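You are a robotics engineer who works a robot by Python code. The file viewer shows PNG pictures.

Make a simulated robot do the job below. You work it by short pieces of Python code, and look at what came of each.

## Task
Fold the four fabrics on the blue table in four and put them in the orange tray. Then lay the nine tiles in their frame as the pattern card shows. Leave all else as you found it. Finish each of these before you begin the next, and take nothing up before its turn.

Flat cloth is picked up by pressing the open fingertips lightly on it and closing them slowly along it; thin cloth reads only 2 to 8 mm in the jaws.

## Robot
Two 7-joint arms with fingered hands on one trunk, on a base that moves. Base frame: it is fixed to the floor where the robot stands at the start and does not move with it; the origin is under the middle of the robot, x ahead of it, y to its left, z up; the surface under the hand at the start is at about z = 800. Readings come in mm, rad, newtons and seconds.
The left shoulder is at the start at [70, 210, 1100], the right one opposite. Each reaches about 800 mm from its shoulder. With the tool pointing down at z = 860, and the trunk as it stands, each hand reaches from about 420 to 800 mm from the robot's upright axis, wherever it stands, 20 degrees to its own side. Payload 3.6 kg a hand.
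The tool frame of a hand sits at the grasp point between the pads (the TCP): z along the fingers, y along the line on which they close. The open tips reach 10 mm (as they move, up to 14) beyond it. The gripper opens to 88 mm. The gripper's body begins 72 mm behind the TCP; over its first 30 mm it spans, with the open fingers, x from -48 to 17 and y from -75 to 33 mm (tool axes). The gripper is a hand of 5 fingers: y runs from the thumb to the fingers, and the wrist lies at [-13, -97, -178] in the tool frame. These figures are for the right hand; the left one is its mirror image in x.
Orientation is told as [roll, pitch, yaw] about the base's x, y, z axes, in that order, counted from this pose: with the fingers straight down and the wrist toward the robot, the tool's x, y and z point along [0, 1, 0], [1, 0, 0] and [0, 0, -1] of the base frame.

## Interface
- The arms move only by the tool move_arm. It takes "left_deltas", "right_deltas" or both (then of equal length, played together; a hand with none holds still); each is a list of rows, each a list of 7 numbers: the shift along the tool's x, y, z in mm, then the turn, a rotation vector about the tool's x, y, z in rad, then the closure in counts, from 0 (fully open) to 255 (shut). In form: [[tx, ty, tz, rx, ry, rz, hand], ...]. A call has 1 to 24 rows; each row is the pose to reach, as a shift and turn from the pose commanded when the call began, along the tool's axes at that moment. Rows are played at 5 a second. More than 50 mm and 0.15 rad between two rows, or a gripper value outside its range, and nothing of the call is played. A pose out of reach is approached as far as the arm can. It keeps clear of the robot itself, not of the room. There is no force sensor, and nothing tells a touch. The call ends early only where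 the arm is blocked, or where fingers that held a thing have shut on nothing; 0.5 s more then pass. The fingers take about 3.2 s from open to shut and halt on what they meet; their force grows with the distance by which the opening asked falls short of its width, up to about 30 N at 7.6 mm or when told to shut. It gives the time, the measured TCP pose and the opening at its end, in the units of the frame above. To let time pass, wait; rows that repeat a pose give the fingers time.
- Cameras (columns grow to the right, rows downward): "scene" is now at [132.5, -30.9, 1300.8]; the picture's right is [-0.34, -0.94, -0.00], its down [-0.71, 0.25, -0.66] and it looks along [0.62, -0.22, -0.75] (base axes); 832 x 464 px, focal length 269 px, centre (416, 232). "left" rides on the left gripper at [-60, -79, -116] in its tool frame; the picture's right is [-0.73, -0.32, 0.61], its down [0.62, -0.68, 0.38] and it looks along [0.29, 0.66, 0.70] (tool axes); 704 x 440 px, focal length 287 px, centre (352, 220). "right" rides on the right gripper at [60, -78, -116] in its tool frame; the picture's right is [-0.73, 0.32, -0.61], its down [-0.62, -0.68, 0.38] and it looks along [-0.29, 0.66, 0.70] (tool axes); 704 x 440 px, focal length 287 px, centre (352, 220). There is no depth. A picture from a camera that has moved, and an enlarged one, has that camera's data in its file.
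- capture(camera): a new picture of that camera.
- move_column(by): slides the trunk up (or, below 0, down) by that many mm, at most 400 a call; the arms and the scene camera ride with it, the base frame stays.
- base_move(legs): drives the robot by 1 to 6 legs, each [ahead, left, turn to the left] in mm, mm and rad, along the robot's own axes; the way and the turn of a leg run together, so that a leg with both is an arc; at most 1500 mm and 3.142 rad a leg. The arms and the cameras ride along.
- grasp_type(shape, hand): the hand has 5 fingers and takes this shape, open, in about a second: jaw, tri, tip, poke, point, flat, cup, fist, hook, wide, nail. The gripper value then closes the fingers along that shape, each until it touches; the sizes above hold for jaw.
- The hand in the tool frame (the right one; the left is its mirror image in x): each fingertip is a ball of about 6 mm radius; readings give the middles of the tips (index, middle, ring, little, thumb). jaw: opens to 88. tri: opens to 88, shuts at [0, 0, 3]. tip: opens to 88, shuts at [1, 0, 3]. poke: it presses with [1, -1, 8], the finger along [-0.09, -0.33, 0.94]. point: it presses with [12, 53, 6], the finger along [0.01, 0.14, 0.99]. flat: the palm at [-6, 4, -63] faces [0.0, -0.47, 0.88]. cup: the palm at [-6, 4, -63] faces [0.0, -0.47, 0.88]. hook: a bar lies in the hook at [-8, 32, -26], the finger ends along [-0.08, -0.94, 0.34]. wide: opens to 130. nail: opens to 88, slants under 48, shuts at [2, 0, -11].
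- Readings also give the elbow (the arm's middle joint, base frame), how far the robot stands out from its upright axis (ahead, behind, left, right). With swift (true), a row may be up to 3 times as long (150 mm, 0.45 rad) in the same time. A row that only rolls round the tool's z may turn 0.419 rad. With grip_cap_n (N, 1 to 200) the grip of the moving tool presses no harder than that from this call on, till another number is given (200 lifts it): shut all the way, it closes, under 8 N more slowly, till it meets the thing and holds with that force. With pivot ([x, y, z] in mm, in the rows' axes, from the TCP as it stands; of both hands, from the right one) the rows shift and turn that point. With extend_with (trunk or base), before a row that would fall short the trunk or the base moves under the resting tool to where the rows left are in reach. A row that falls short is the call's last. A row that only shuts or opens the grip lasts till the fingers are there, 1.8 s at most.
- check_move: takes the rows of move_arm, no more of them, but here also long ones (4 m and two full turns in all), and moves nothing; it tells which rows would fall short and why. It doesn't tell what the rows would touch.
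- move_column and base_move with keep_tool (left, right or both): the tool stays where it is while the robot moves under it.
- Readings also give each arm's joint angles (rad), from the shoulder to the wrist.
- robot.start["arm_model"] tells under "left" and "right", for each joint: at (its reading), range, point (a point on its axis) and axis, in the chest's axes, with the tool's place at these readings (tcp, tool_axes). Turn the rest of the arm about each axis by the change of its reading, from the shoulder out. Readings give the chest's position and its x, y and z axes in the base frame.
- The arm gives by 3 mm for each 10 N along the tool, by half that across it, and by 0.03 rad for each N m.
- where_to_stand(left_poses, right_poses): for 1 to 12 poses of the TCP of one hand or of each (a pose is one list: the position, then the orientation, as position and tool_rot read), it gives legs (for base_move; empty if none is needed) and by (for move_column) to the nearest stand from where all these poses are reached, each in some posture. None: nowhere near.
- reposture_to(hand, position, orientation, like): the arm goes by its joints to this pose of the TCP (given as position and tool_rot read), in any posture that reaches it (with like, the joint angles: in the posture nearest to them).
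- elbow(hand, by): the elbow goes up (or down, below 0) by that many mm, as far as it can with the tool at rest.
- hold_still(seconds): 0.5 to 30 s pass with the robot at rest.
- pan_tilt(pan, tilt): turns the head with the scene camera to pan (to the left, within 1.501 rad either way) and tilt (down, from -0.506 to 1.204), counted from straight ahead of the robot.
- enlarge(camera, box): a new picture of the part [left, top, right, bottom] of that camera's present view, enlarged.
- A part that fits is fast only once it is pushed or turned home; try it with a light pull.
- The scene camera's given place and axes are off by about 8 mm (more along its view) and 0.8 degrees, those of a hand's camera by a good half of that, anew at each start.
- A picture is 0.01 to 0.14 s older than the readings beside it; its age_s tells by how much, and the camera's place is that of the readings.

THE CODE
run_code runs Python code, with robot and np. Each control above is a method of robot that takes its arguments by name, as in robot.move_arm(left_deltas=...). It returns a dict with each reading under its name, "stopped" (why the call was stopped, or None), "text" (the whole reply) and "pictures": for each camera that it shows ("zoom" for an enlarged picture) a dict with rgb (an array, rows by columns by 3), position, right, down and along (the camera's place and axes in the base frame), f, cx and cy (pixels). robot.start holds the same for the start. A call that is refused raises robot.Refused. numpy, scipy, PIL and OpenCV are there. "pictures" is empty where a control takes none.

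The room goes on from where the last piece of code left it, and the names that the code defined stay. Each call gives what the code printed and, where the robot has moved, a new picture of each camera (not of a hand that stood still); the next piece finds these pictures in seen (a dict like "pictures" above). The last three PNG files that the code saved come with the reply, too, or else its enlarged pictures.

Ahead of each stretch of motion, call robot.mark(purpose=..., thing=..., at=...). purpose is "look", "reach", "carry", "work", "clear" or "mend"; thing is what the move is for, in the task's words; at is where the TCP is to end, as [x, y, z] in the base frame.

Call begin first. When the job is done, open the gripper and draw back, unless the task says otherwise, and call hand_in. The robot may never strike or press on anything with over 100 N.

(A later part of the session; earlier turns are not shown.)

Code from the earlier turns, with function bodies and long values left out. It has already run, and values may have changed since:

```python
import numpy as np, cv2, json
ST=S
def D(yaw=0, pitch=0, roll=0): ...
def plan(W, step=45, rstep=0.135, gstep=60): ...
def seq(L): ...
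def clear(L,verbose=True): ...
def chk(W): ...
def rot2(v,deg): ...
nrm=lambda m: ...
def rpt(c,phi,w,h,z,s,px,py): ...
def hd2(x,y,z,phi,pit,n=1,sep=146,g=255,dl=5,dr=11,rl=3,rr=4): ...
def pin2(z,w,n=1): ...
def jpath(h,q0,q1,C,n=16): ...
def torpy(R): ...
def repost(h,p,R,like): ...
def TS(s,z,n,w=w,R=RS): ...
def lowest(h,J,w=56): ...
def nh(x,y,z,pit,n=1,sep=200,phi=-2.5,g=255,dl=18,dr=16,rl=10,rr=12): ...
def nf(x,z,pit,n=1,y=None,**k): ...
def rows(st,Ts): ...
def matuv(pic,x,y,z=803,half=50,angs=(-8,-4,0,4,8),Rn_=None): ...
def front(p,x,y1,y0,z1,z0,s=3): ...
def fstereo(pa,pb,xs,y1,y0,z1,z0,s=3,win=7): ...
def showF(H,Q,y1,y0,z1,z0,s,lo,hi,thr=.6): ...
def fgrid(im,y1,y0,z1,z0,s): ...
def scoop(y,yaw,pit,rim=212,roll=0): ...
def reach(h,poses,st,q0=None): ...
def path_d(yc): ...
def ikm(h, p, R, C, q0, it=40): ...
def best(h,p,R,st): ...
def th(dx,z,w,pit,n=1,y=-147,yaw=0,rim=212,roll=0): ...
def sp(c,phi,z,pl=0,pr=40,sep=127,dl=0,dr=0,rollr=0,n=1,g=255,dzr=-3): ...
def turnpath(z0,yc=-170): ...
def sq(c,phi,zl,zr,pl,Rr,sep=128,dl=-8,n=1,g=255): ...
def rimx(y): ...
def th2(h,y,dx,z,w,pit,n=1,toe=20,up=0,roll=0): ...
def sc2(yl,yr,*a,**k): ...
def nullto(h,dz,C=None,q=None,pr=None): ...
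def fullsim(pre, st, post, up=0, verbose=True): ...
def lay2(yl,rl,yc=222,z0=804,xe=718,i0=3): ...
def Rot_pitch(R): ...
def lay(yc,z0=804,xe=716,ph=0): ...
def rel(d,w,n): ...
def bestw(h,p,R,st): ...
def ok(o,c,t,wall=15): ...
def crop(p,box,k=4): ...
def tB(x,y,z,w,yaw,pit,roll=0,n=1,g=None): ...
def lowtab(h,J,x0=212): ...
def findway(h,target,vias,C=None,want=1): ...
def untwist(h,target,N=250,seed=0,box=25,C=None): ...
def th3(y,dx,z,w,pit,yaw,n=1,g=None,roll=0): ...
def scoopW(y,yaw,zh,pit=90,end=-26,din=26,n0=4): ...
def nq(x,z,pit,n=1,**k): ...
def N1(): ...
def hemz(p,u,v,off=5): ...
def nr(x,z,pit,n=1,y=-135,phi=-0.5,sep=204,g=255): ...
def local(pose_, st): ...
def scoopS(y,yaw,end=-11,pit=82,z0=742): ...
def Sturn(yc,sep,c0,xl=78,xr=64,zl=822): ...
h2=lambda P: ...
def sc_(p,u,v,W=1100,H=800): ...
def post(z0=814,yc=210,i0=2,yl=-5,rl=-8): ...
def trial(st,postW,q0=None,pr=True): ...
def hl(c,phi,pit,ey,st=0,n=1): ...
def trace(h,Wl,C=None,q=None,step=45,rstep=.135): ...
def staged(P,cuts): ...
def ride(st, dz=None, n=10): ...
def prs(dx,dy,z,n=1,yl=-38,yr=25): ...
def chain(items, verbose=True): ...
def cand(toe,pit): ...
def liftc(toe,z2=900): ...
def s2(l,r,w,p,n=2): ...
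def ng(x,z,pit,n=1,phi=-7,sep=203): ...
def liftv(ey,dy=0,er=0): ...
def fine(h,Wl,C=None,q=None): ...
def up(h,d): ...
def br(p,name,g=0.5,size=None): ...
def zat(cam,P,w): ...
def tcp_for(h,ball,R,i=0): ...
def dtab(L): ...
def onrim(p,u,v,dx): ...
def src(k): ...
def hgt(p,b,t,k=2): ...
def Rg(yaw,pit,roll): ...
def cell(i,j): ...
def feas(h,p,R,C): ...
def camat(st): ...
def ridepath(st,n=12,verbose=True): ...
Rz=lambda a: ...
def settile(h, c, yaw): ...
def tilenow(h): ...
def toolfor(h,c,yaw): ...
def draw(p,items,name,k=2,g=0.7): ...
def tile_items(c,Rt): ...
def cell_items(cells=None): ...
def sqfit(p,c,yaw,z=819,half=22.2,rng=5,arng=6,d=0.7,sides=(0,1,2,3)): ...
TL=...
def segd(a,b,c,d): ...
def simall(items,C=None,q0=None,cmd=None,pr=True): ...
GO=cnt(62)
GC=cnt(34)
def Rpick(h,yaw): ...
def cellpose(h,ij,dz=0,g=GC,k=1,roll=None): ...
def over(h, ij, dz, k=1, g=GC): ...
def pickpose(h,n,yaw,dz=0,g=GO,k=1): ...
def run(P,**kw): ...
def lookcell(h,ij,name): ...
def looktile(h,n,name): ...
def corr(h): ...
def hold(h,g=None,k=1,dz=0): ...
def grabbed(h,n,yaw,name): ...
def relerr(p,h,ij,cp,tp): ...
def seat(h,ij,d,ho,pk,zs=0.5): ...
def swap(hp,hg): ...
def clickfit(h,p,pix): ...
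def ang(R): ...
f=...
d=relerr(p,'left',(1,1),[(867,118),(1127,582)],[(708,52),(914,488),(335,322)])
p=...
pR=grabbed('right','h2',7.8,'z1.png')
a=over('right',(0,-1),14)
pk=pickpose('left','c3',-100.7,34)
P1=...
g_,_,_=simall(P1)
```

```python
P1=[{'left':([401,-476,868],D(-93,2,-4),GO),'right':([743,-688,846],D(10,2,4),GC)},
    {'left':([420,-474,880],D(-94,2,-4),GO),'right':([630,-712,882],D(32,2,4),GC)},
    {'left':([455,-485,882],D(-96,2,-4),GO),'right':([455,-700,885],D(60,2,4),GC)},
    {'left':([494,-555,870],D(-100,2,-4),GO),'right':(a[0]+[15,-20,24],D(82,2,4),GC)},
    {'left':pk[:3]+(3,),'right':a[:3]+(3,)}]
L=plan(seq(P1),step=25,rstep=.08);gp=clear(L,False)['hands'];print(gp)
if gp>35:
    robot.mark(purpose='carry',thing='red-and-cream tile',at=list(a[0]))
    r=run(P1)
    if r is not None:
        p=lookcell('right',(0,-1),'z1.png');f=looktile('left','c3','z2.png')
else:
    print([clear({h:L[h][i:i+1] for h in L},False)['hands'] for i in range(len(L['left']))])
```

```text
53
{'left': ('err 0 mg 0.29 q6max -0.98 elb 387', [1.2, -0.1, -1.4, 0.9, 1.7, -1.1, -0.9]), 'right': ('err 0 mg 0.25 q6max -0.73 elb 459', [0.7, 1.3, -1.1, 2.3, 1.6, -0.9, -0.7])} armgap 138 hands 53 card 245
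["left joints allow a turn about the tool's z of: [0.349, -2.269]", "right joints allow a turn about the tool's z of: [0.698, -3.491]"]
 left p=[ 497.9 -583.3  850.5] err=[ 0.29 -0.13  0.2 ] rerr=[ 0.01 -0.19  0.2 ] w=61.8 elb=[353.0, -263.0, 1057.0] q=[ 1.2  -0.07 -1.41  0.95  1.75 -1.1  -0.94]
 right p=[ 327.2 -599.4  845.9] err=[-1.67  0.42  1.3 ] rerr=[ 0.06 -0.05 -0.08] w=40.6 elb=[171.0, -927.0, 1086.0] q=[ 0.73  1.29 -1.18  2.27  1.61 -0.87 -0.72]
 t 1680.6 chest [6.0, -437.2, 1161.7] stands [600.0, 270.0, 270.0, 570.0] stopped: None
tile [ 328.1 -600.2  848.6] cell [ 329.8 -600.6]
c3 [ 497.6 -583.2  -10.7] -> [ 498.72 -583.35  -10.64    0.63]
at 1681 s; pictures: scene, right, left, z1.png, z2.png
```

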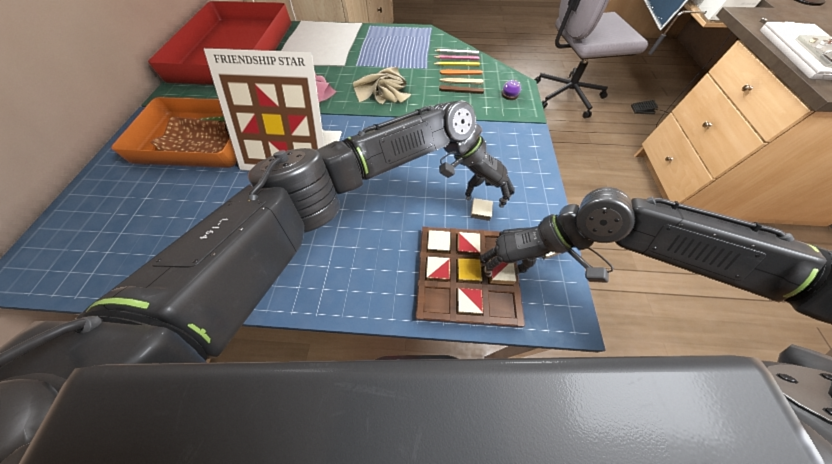

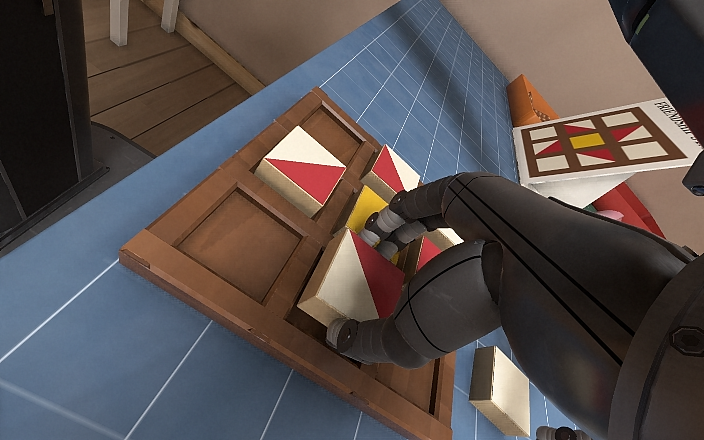

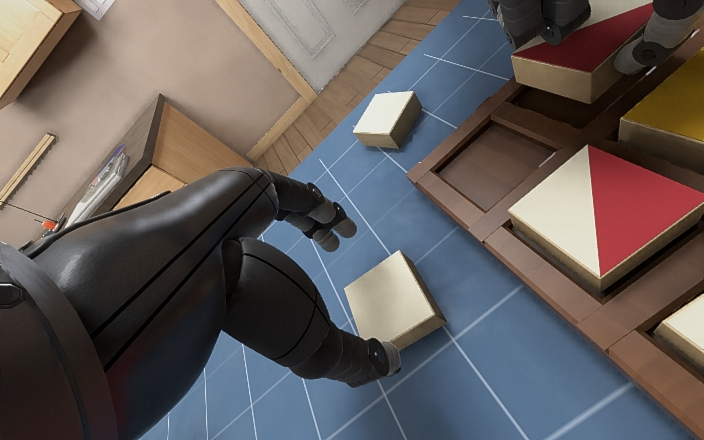

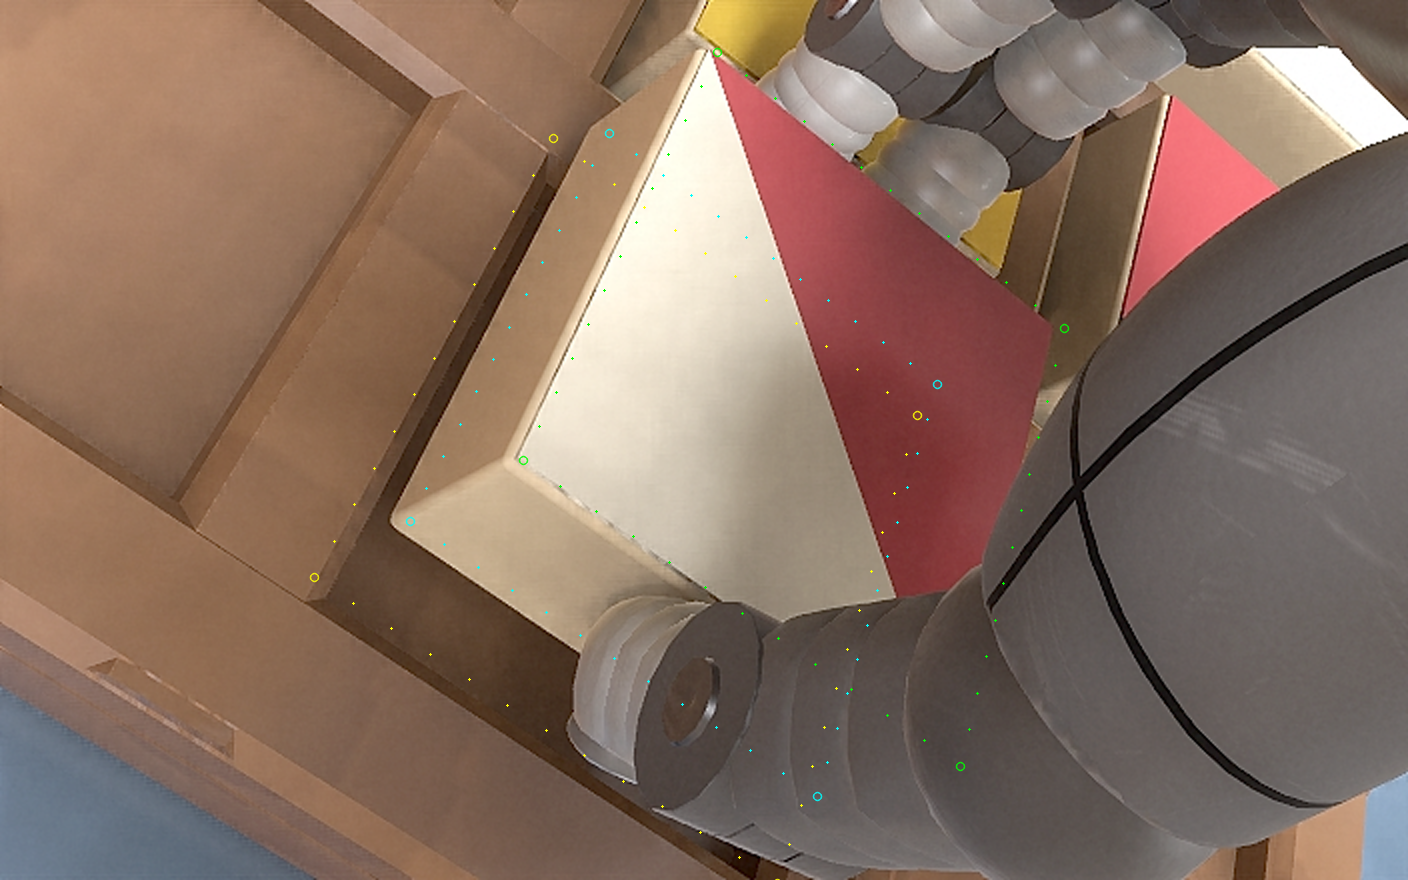

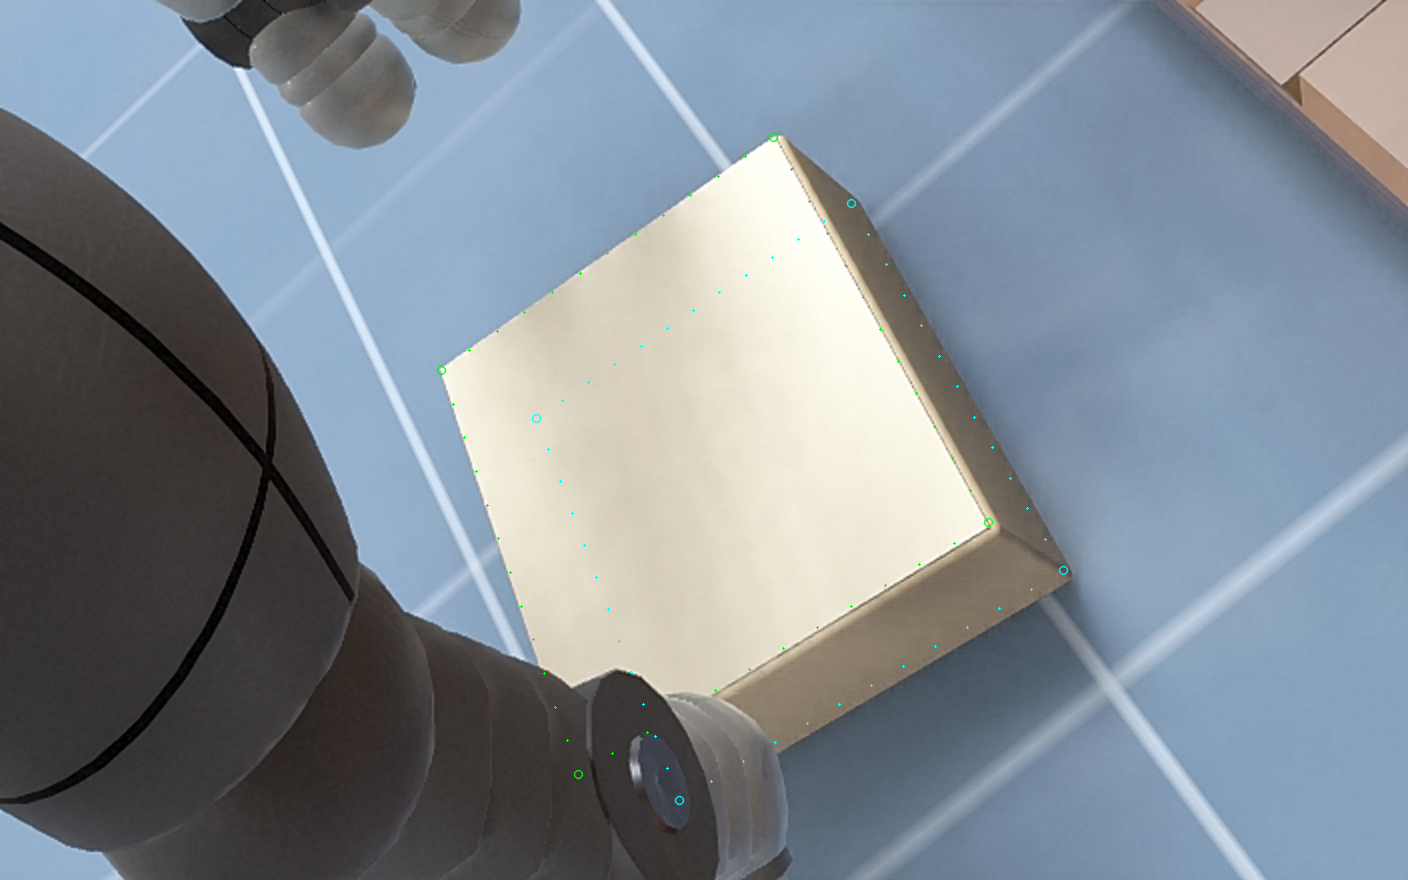

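```python
d=relerr(p,'right',(0,-1),[(547,153),(308,602)],[(711,52),(516,458),(1051,324)]);print(d)
TL['c3']=tuple(f[:3])
if np.linalg.norm(d)<3.5:
    r=seat('right',(0,-1),d,'left',pickpose('left','c3',-100.6))
    if r is not None: p=lookcell('right',(0,-1),'z1.png')
```

```text
cell off [[0.1, -2.1], [0.4, -2.0]] tile off [[-0.5, -0.4], [-0.6, -0.2], [-1.6, -0.6]]
[ 1.18 -1.66  0.  ]
{'right': ('err 0 mg 0.27 q6max -0.85 elb 516', [0.7, 1.3, -1.2, 2.2, 1.6, -0.8, -0.8]), 'left': ('err 0 mg 0.29 q6max -1.07 elb 376', [1.1, -0.1, -1.4, 0.8, 1.7, -1.1, -1.0])} armgap 143 hands 96 card 277
["left joints allow a turn about the tool's z of: [0.175, -2.269]", "right joints allow a turn about the tool's z of: [0.873, -3.491]"]
 right p=[ 332.1 -601.   831.5] err=[0.37 0.89 0.4 ] rerr=[-0.   -0.    0.03] w=40.0 elb=[174.0, -925.0, 1079.0] q=[ 0.71  1.27 -1.19  2.23  1.61 -0.85 -0.76]
 left p=[ 499.  -582.4  815.8] err=[ 0.57  0.82 -0.3 ] rerr=[ 0.13 -0.19  0.29] w=56.7 elb=[348.0, -272.0, 1048.0] q=[ 1.18 -0.1  -1.48  0.85  1.81 -1.04 -1.03]
 t 1682.7 chest [6.0, -437.1, 1161.4] stands [600.0, 270.0, 270.0, 570.0] stopped: None
tile [ 333.  -601.8  834.2] cell [ 329.8 -600.6]
at 1683 s; pictures: scene, right, left, z1.png
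```

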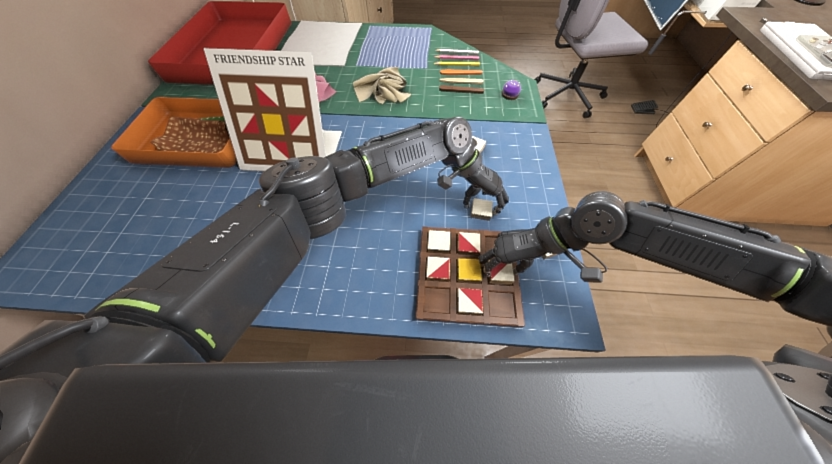

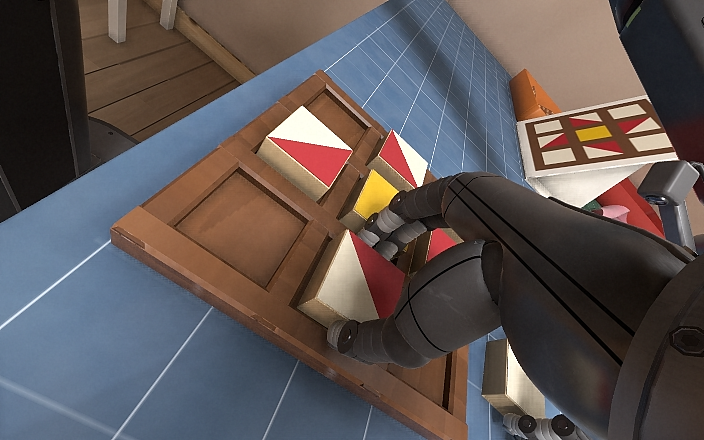

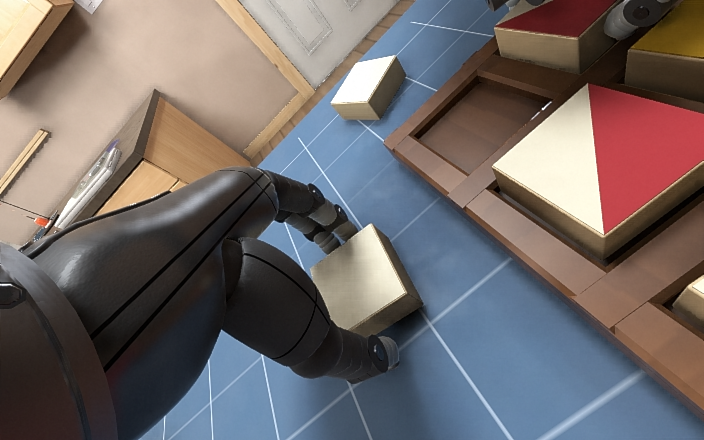

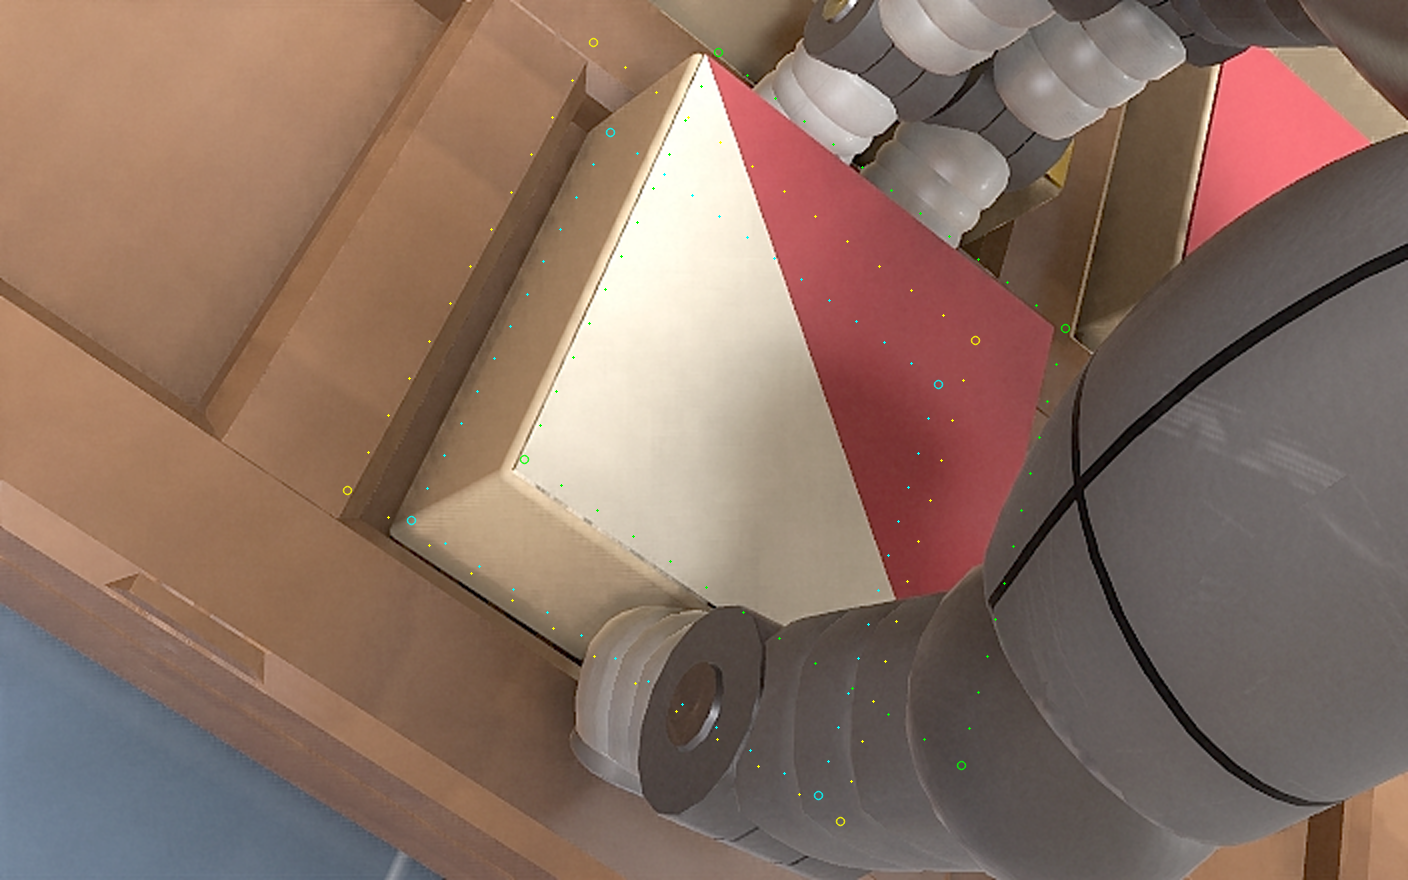

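```python
r=robot.enlarge(camera='left',box=[470,0,640,106])
from PIL import Image
Image.fromarray(r['pictures']['zoom']['rgb']).resize((1408,880),Image.LANCZOS).save('z1.png')
```

```text
at 1683 s; pictures: z1.png
```

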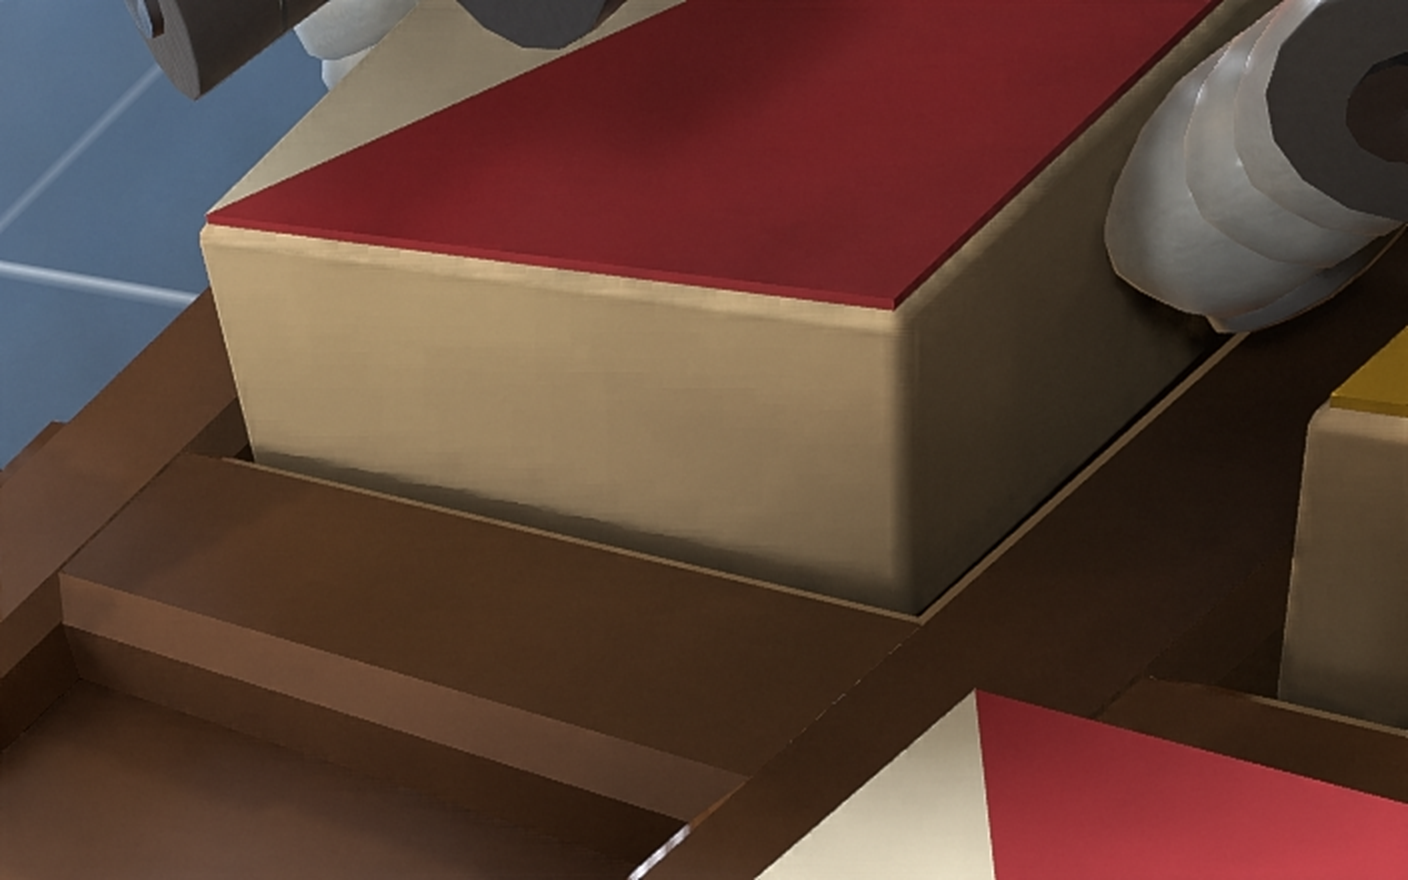

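```python
swap('right','left')
pL=grabbed('left','c3',-100.6,'z1.png')
```

```text
{'left': ('err 0 mg 0.30 q6max -1.04 elb 379', [1.2, -0.1, -1.5, 0.8, 1.8, -1.0, -1.0]), 'right': ('err 0 mg 0.25 q6max -0.85 elb 516', [0.7, 1.3, -1.2, 2.3, 1.7, -0.9, -0.7])} armgap 148 hands 92 card 277
["left joints allow a turn about the tool's z of: [0.175, -2.269]", "right joints allow a turn about the tool's z of: [0.698, -3.316]"]
 left p=[ 498.7 -582.6  815.8] err=[ 0.27  0.62 -0.3 ] rerr=[ 0.02 -0.19  0.3 ] w=41.0 elb=[348.0, -272.0, 1048.0] q=[ 1.18 -0.1  -1.48  0.85  1.81 -1.04 -1.03]
 right p=[ 332.3 -601.   859.3] err=[0.57 0.89 0.2 ] rerr=[-0.   -0.06  0.03] w=53.0 elb=[172.0, -928.0, 1090.0] q=[ 0.75  1.29 -1.15  2.27  1.65 -0.9  -0.72]
 t 1685.1 chest [6.0, -437.1, 1161.4] stands [600.0, 270.0, 270.0, 570.0] stopped: None
c3 w 41.0 [ 497.56 -582.79  -10.94    0.62] in hand [-1.3  0.5 -3.1] yaw -100.9
at 1685 s; pictures: scene, right, left, z1.png
```

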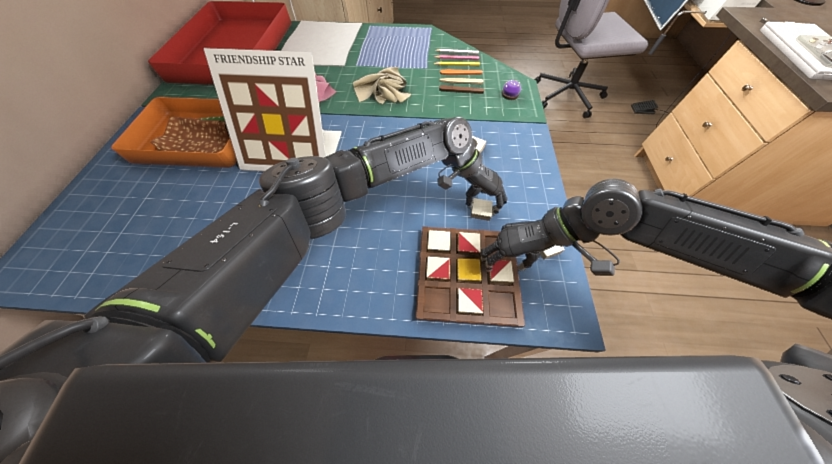

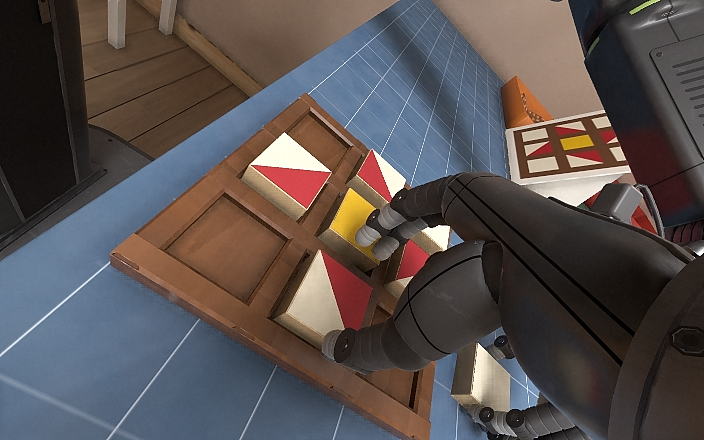

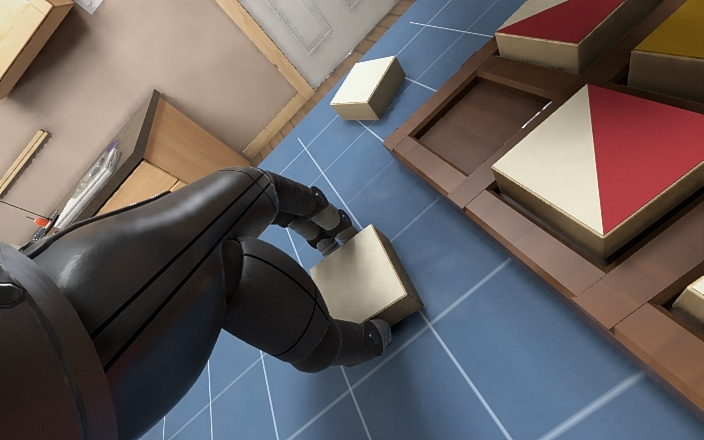

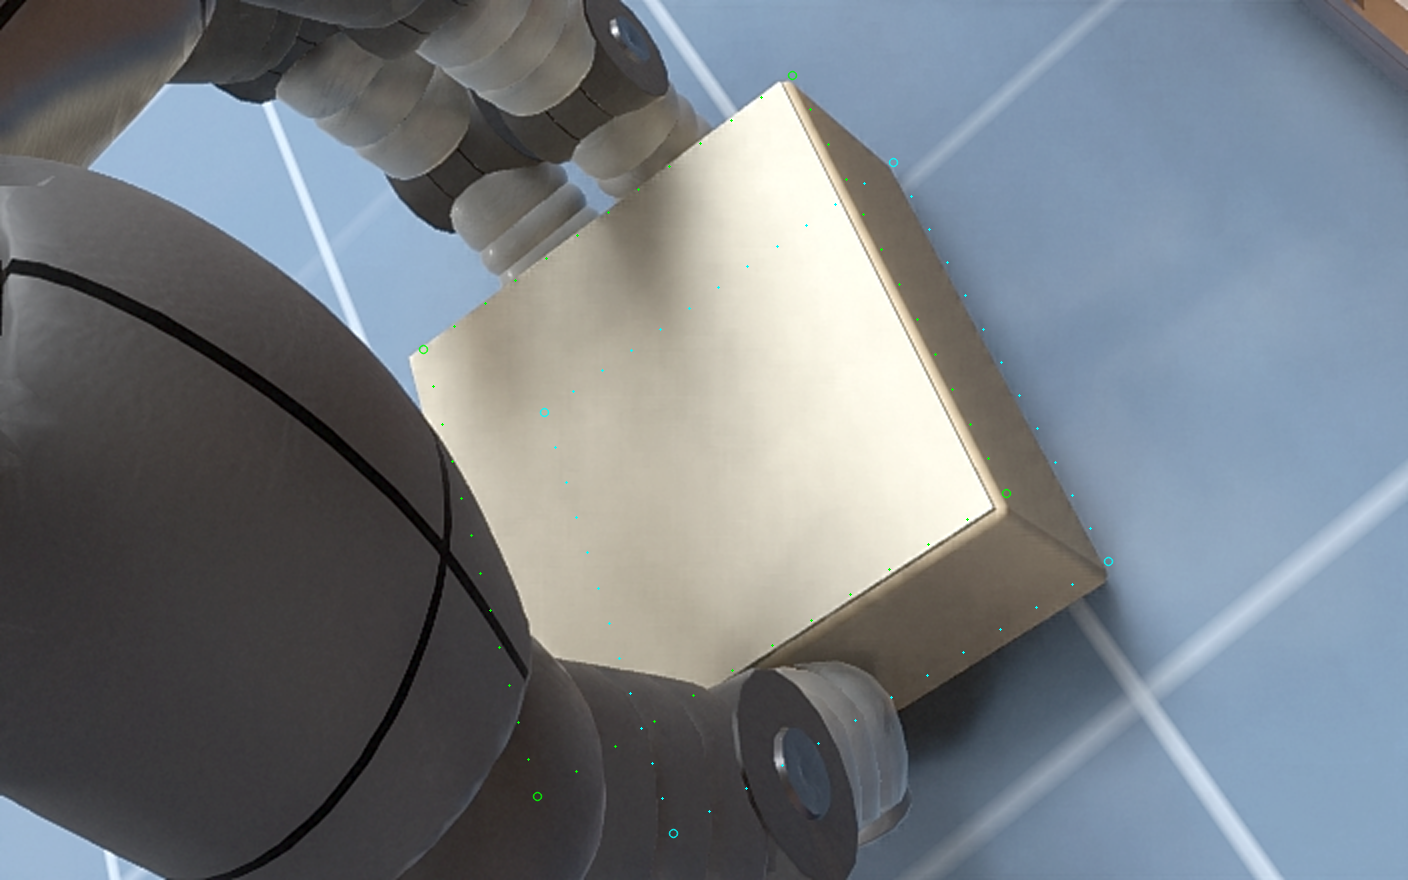

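```python
print(ST['left_position'],ST['right_position'],ST['left_width'],ST['right_width'])
clickfit('left',pL,[(783,82),(994,508),(409,357)])
a=over('left',(-1,1),14);pk=pickpose('right','c2',-29,34);print(a[0],pk[0])
P1=[{'left':([497,-578,848],D(-100,2,-4),GC),'right':([338,-625,880],D(86,2,4),GO)},
    {'left':([470,-505,882],D(-98,2,-4),GC),'right':([420,-705,888],D(65,2,4),GO)},
    {'left':([385,-468,884],D(-96,2,-4),GC),'right':([570,-690,888],D(20,2,4),GO)},
    {'left':(a[0]+[18,2,24],D(-93,2,-4),GC),'right':([697,-598,866],D(-23,2,4),GO)},
    {'left':a[:3]+(3,),'right':pk[:3]+(3,)}]
g_,q_,c_=simall(P1);print(g_,chk(seq(P1)))
a2=over('left',(-1,1),0.5);pk2=pickpose('right','c2',-29)
P2=P1+[{'left':a2[:3]+(1,),'right':pk2[:3]+(1,)},{'left':(a2[0]+[0,0,28],a2[1],GO,1),'right':pk2[:3]+(1,)}]
simall(P2)
```

```text
[498.7, -582.6, 815.8] [332.3, -601.0, 859.3] 41.0 53.0
centre [ 499. -583.] was [ 497.6 -582.8  819. ] yaw -101.2 res [[0.2, 0.0], [0.2, -0.4], [-0.4, 0.3]]
[ 271.96 -469.22  844.1 ] [np.float64(714.9302308752024), np.float64(-585.724675088521), 850.3]
{'left': ('err 0 mg 0.27 q6max -0.86 elb 387', [1.1, 0.6, -1.7, 2.2, 1.1, -0.9, 0.1]), 'right': ('err 0 mg 0.17 q6max -0.79 elb 442', [1.1, 0.3, -1.1, 1.0, 0.5, -1.2, 1.3])} armgap 160 hands 59 card 247
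True every row is in reach
{'left': ('err 0 mg 0.24 q6max -0.83 elb 387', [1.2, 0.6, -1.7, 2.3, 1.1, -0.9, 0.1]), 'right': ('err 0 mg 0.17 q6max -0.79 elb 433', [1.1, 0.3, -1.2, 0.9, 0.4, -1.1, 1.3])} armgap 160 hands 59 card 247
at 1685 s; pictures: scene
```

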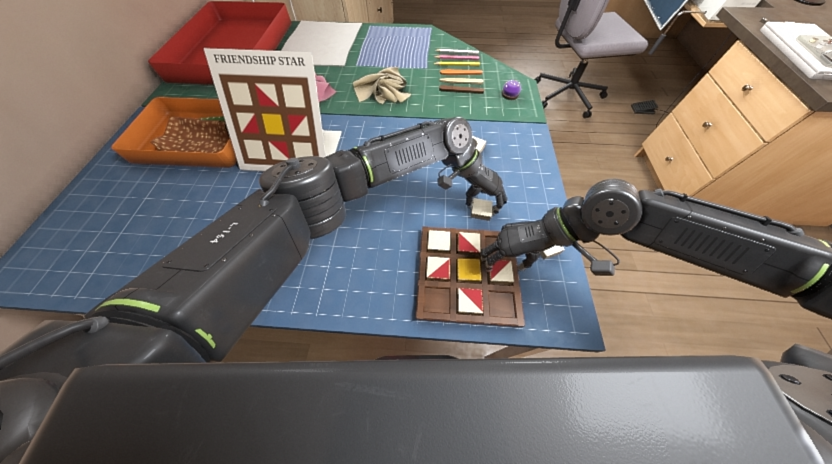

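```python
robot.mark(purpose='carry',thing='cream tile',at=list(a[0]))
r=run(P1)
if r is not None:
    p=lookcell('left',(-1,1),'z1.png');f=looktile('right','c2','z2.png')
```

```text
{'left': ('err 0 mg 0.27 q6max -0.86 elb 387', [1.1, 0.6, -1.7, 2.2, 1.1, -0.9, 0.1]), 'right': ('err 0 mg 0.17 q6max -0.79 elb 442', [1.1, 0.3, -1.1, 1.0, 0.5, -1.2, 1.3])} armgap 160 hands 59 card 247
["left joints allow a turn about the tool's z of: [3.491, -0.873]", "right joints allow a turn about the tool's z of: [0.524, -1.396]"]
 left p=[ 272.6 -468.3  844.7] err=[0.64 0.92 0.6 ] rerr=[0.02 0.05 0.24] w=40.6 elb=[308.0, -75.0, 1041.0] q=[ 1.13  0.56 -1.68  2.25  1.07 -0.86  0.08]
 right p=[ 715.5 -585.1  850.5] err=[0.57 0.62 0.2 ] rerr=[0.22 0.01 0.01] w=64.5 elb=[357.0, -703.0, 1041.0] q=[ 1.12  0.31 -1.11  0.98  0.44 -1.23  1.24]
 t 1690.2 chest [6.6, -435.4, 1161.6] stands [760.0, 270.0, 410.0, 360.0] stopped: None
tile [ 272.9 -468.7  847.9] cell [ 272.3 -469.6]
c2 [ 714.9 -585.7  -29. ] -> [ 716.04 -584.57  -29.07    0.71]
at 1690 s; pictures: scene, right, left, z1.png, z2.png
```

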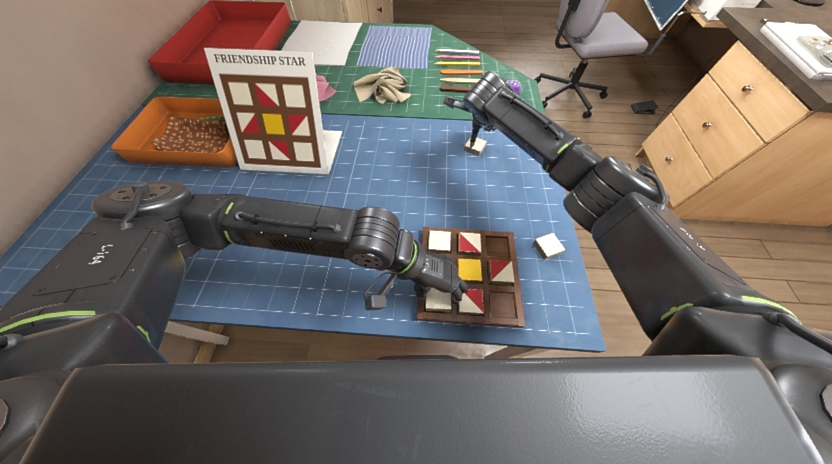

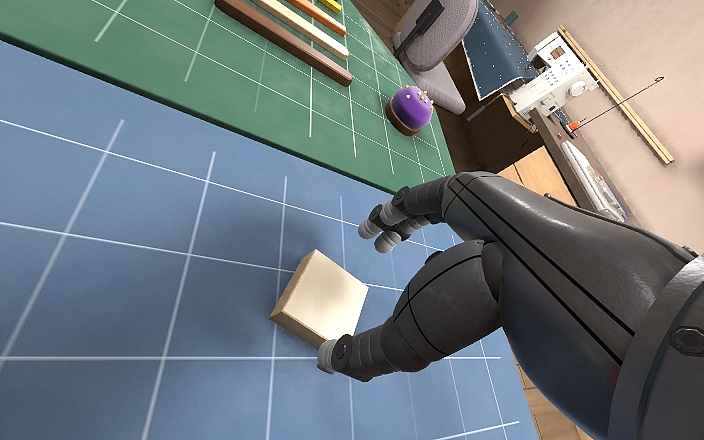

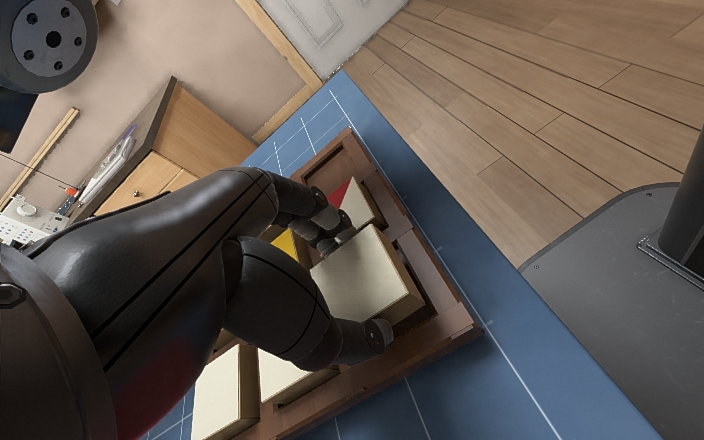

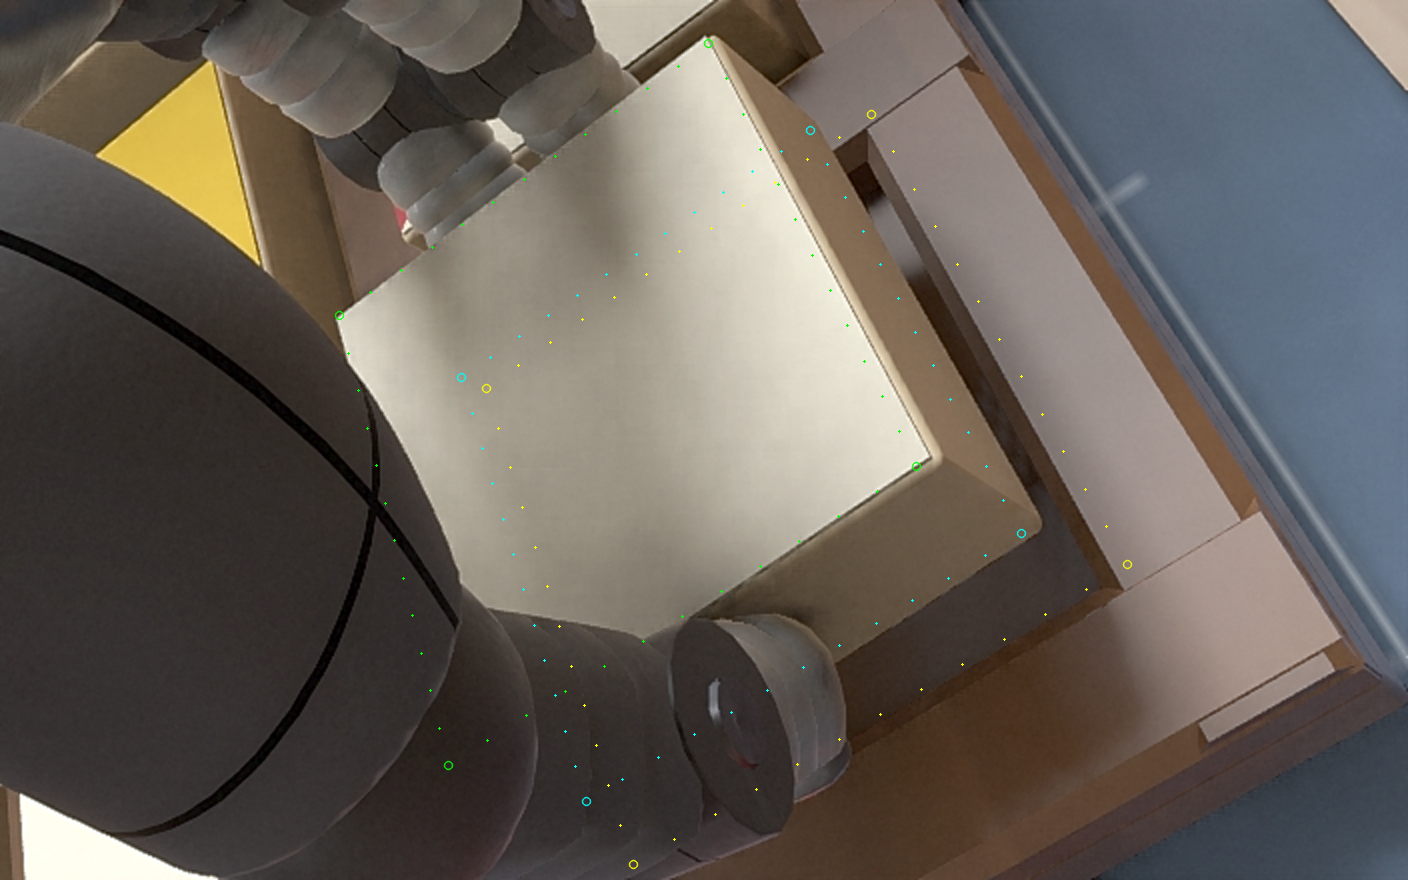

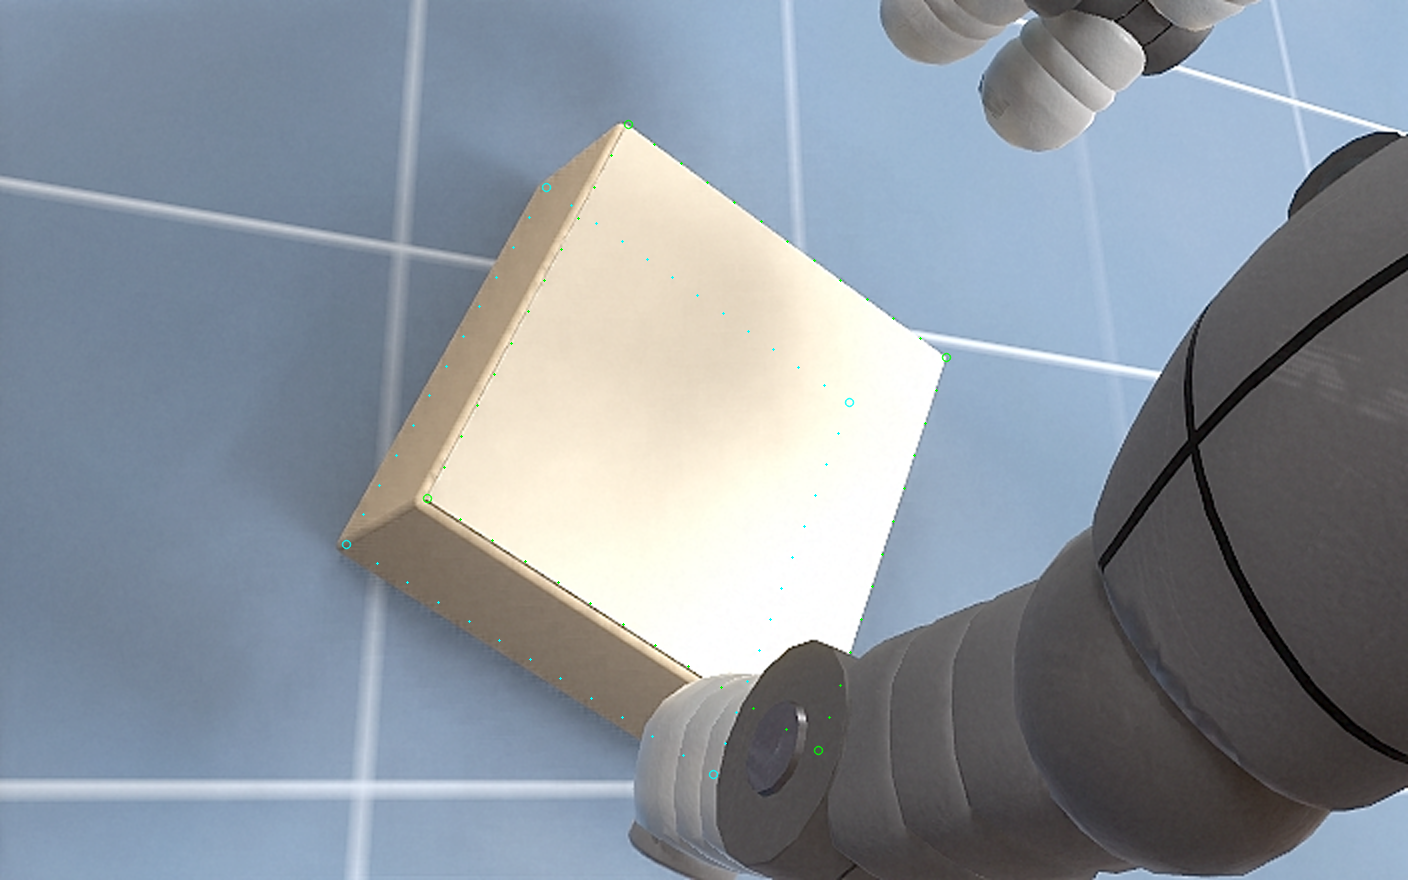

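```python
tp=[(709,37),(932,458),(336,317)]
c0_=tilenow('left')[0].copy()
clickfit('left',p,tp)
d=relerr(p,'left',(-1,1),[(867,130),(1121,591)],tp);print(d)
TL['c2']=tuple(f[:3])
if np.linalg.norm(d)<3.5:
    r=seat('left',(-1,1),d,'right',pickpose('right','c2',-29.1))
    if r is not None: p=lookcell('left',(-1,1),'z1.png')
```

```text
centre [ 272.4 -468.7] was [ 272.9 -468.7  847.9] yaw -92.1 res [[0.2, 0.1], [0.4, -0.5], [-0.6, 0.4]]
cell off [[1.3, 1.3], [1.6, 1.5]] tile off [[-0.2, -0.1], [-0.4, 0.6], [0.6, -0.5]]
[1.47 1.4  0.  ]
{'left': ('err 0 mg 0.28 q6max -0.83 elb 469', [1.1, 0.6, -1.7, 2.2, 1.1, -0.8, 0.0]), 'right': ('err 0 mg 0.22 q6max -1.14 elb 432', [1.1, 0.3, -1.1, 0.9, 0.4, -1.1, 1.3])} armgap 181 hands 251 card 288
["left joints allow a turn about the tool's z of: [3.491, -0.873]", "right joints allow a turn about the tool's z of: [0.349, -1.222]"]
 left p=[ 274.  -468.6  831.2] err=[0.67 0.14 0.6 ] rerr=[ 0.01 -0.06  0.13] w=40.6 elb=[306.0, -76.0, 1036.0] q=[ 1.11  0.56 -1.7   2.22  1.08 -0.83  0.04]
 right p=[ 716.2 -584.6  816.4] err=[0.73 0.59 0.3 ] rerr=[ 0.23  0.01 -0.09] w=58.0 elb=[354.0, -691.0, 1030.0] q=[ 1.08  0.27 -1.12  0.89  0.41 -1.15  1.25]
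 t 1691.8 chest [6.5, -435.3, 1161.6] stands [760.0, 270.0, 410.0, 340.0] stopped: None
tile [ 273.8 -469.   834.4] cell [ 272.3 -469.6]
at 1692 s; pictures: scene, right, left, z1.png
```

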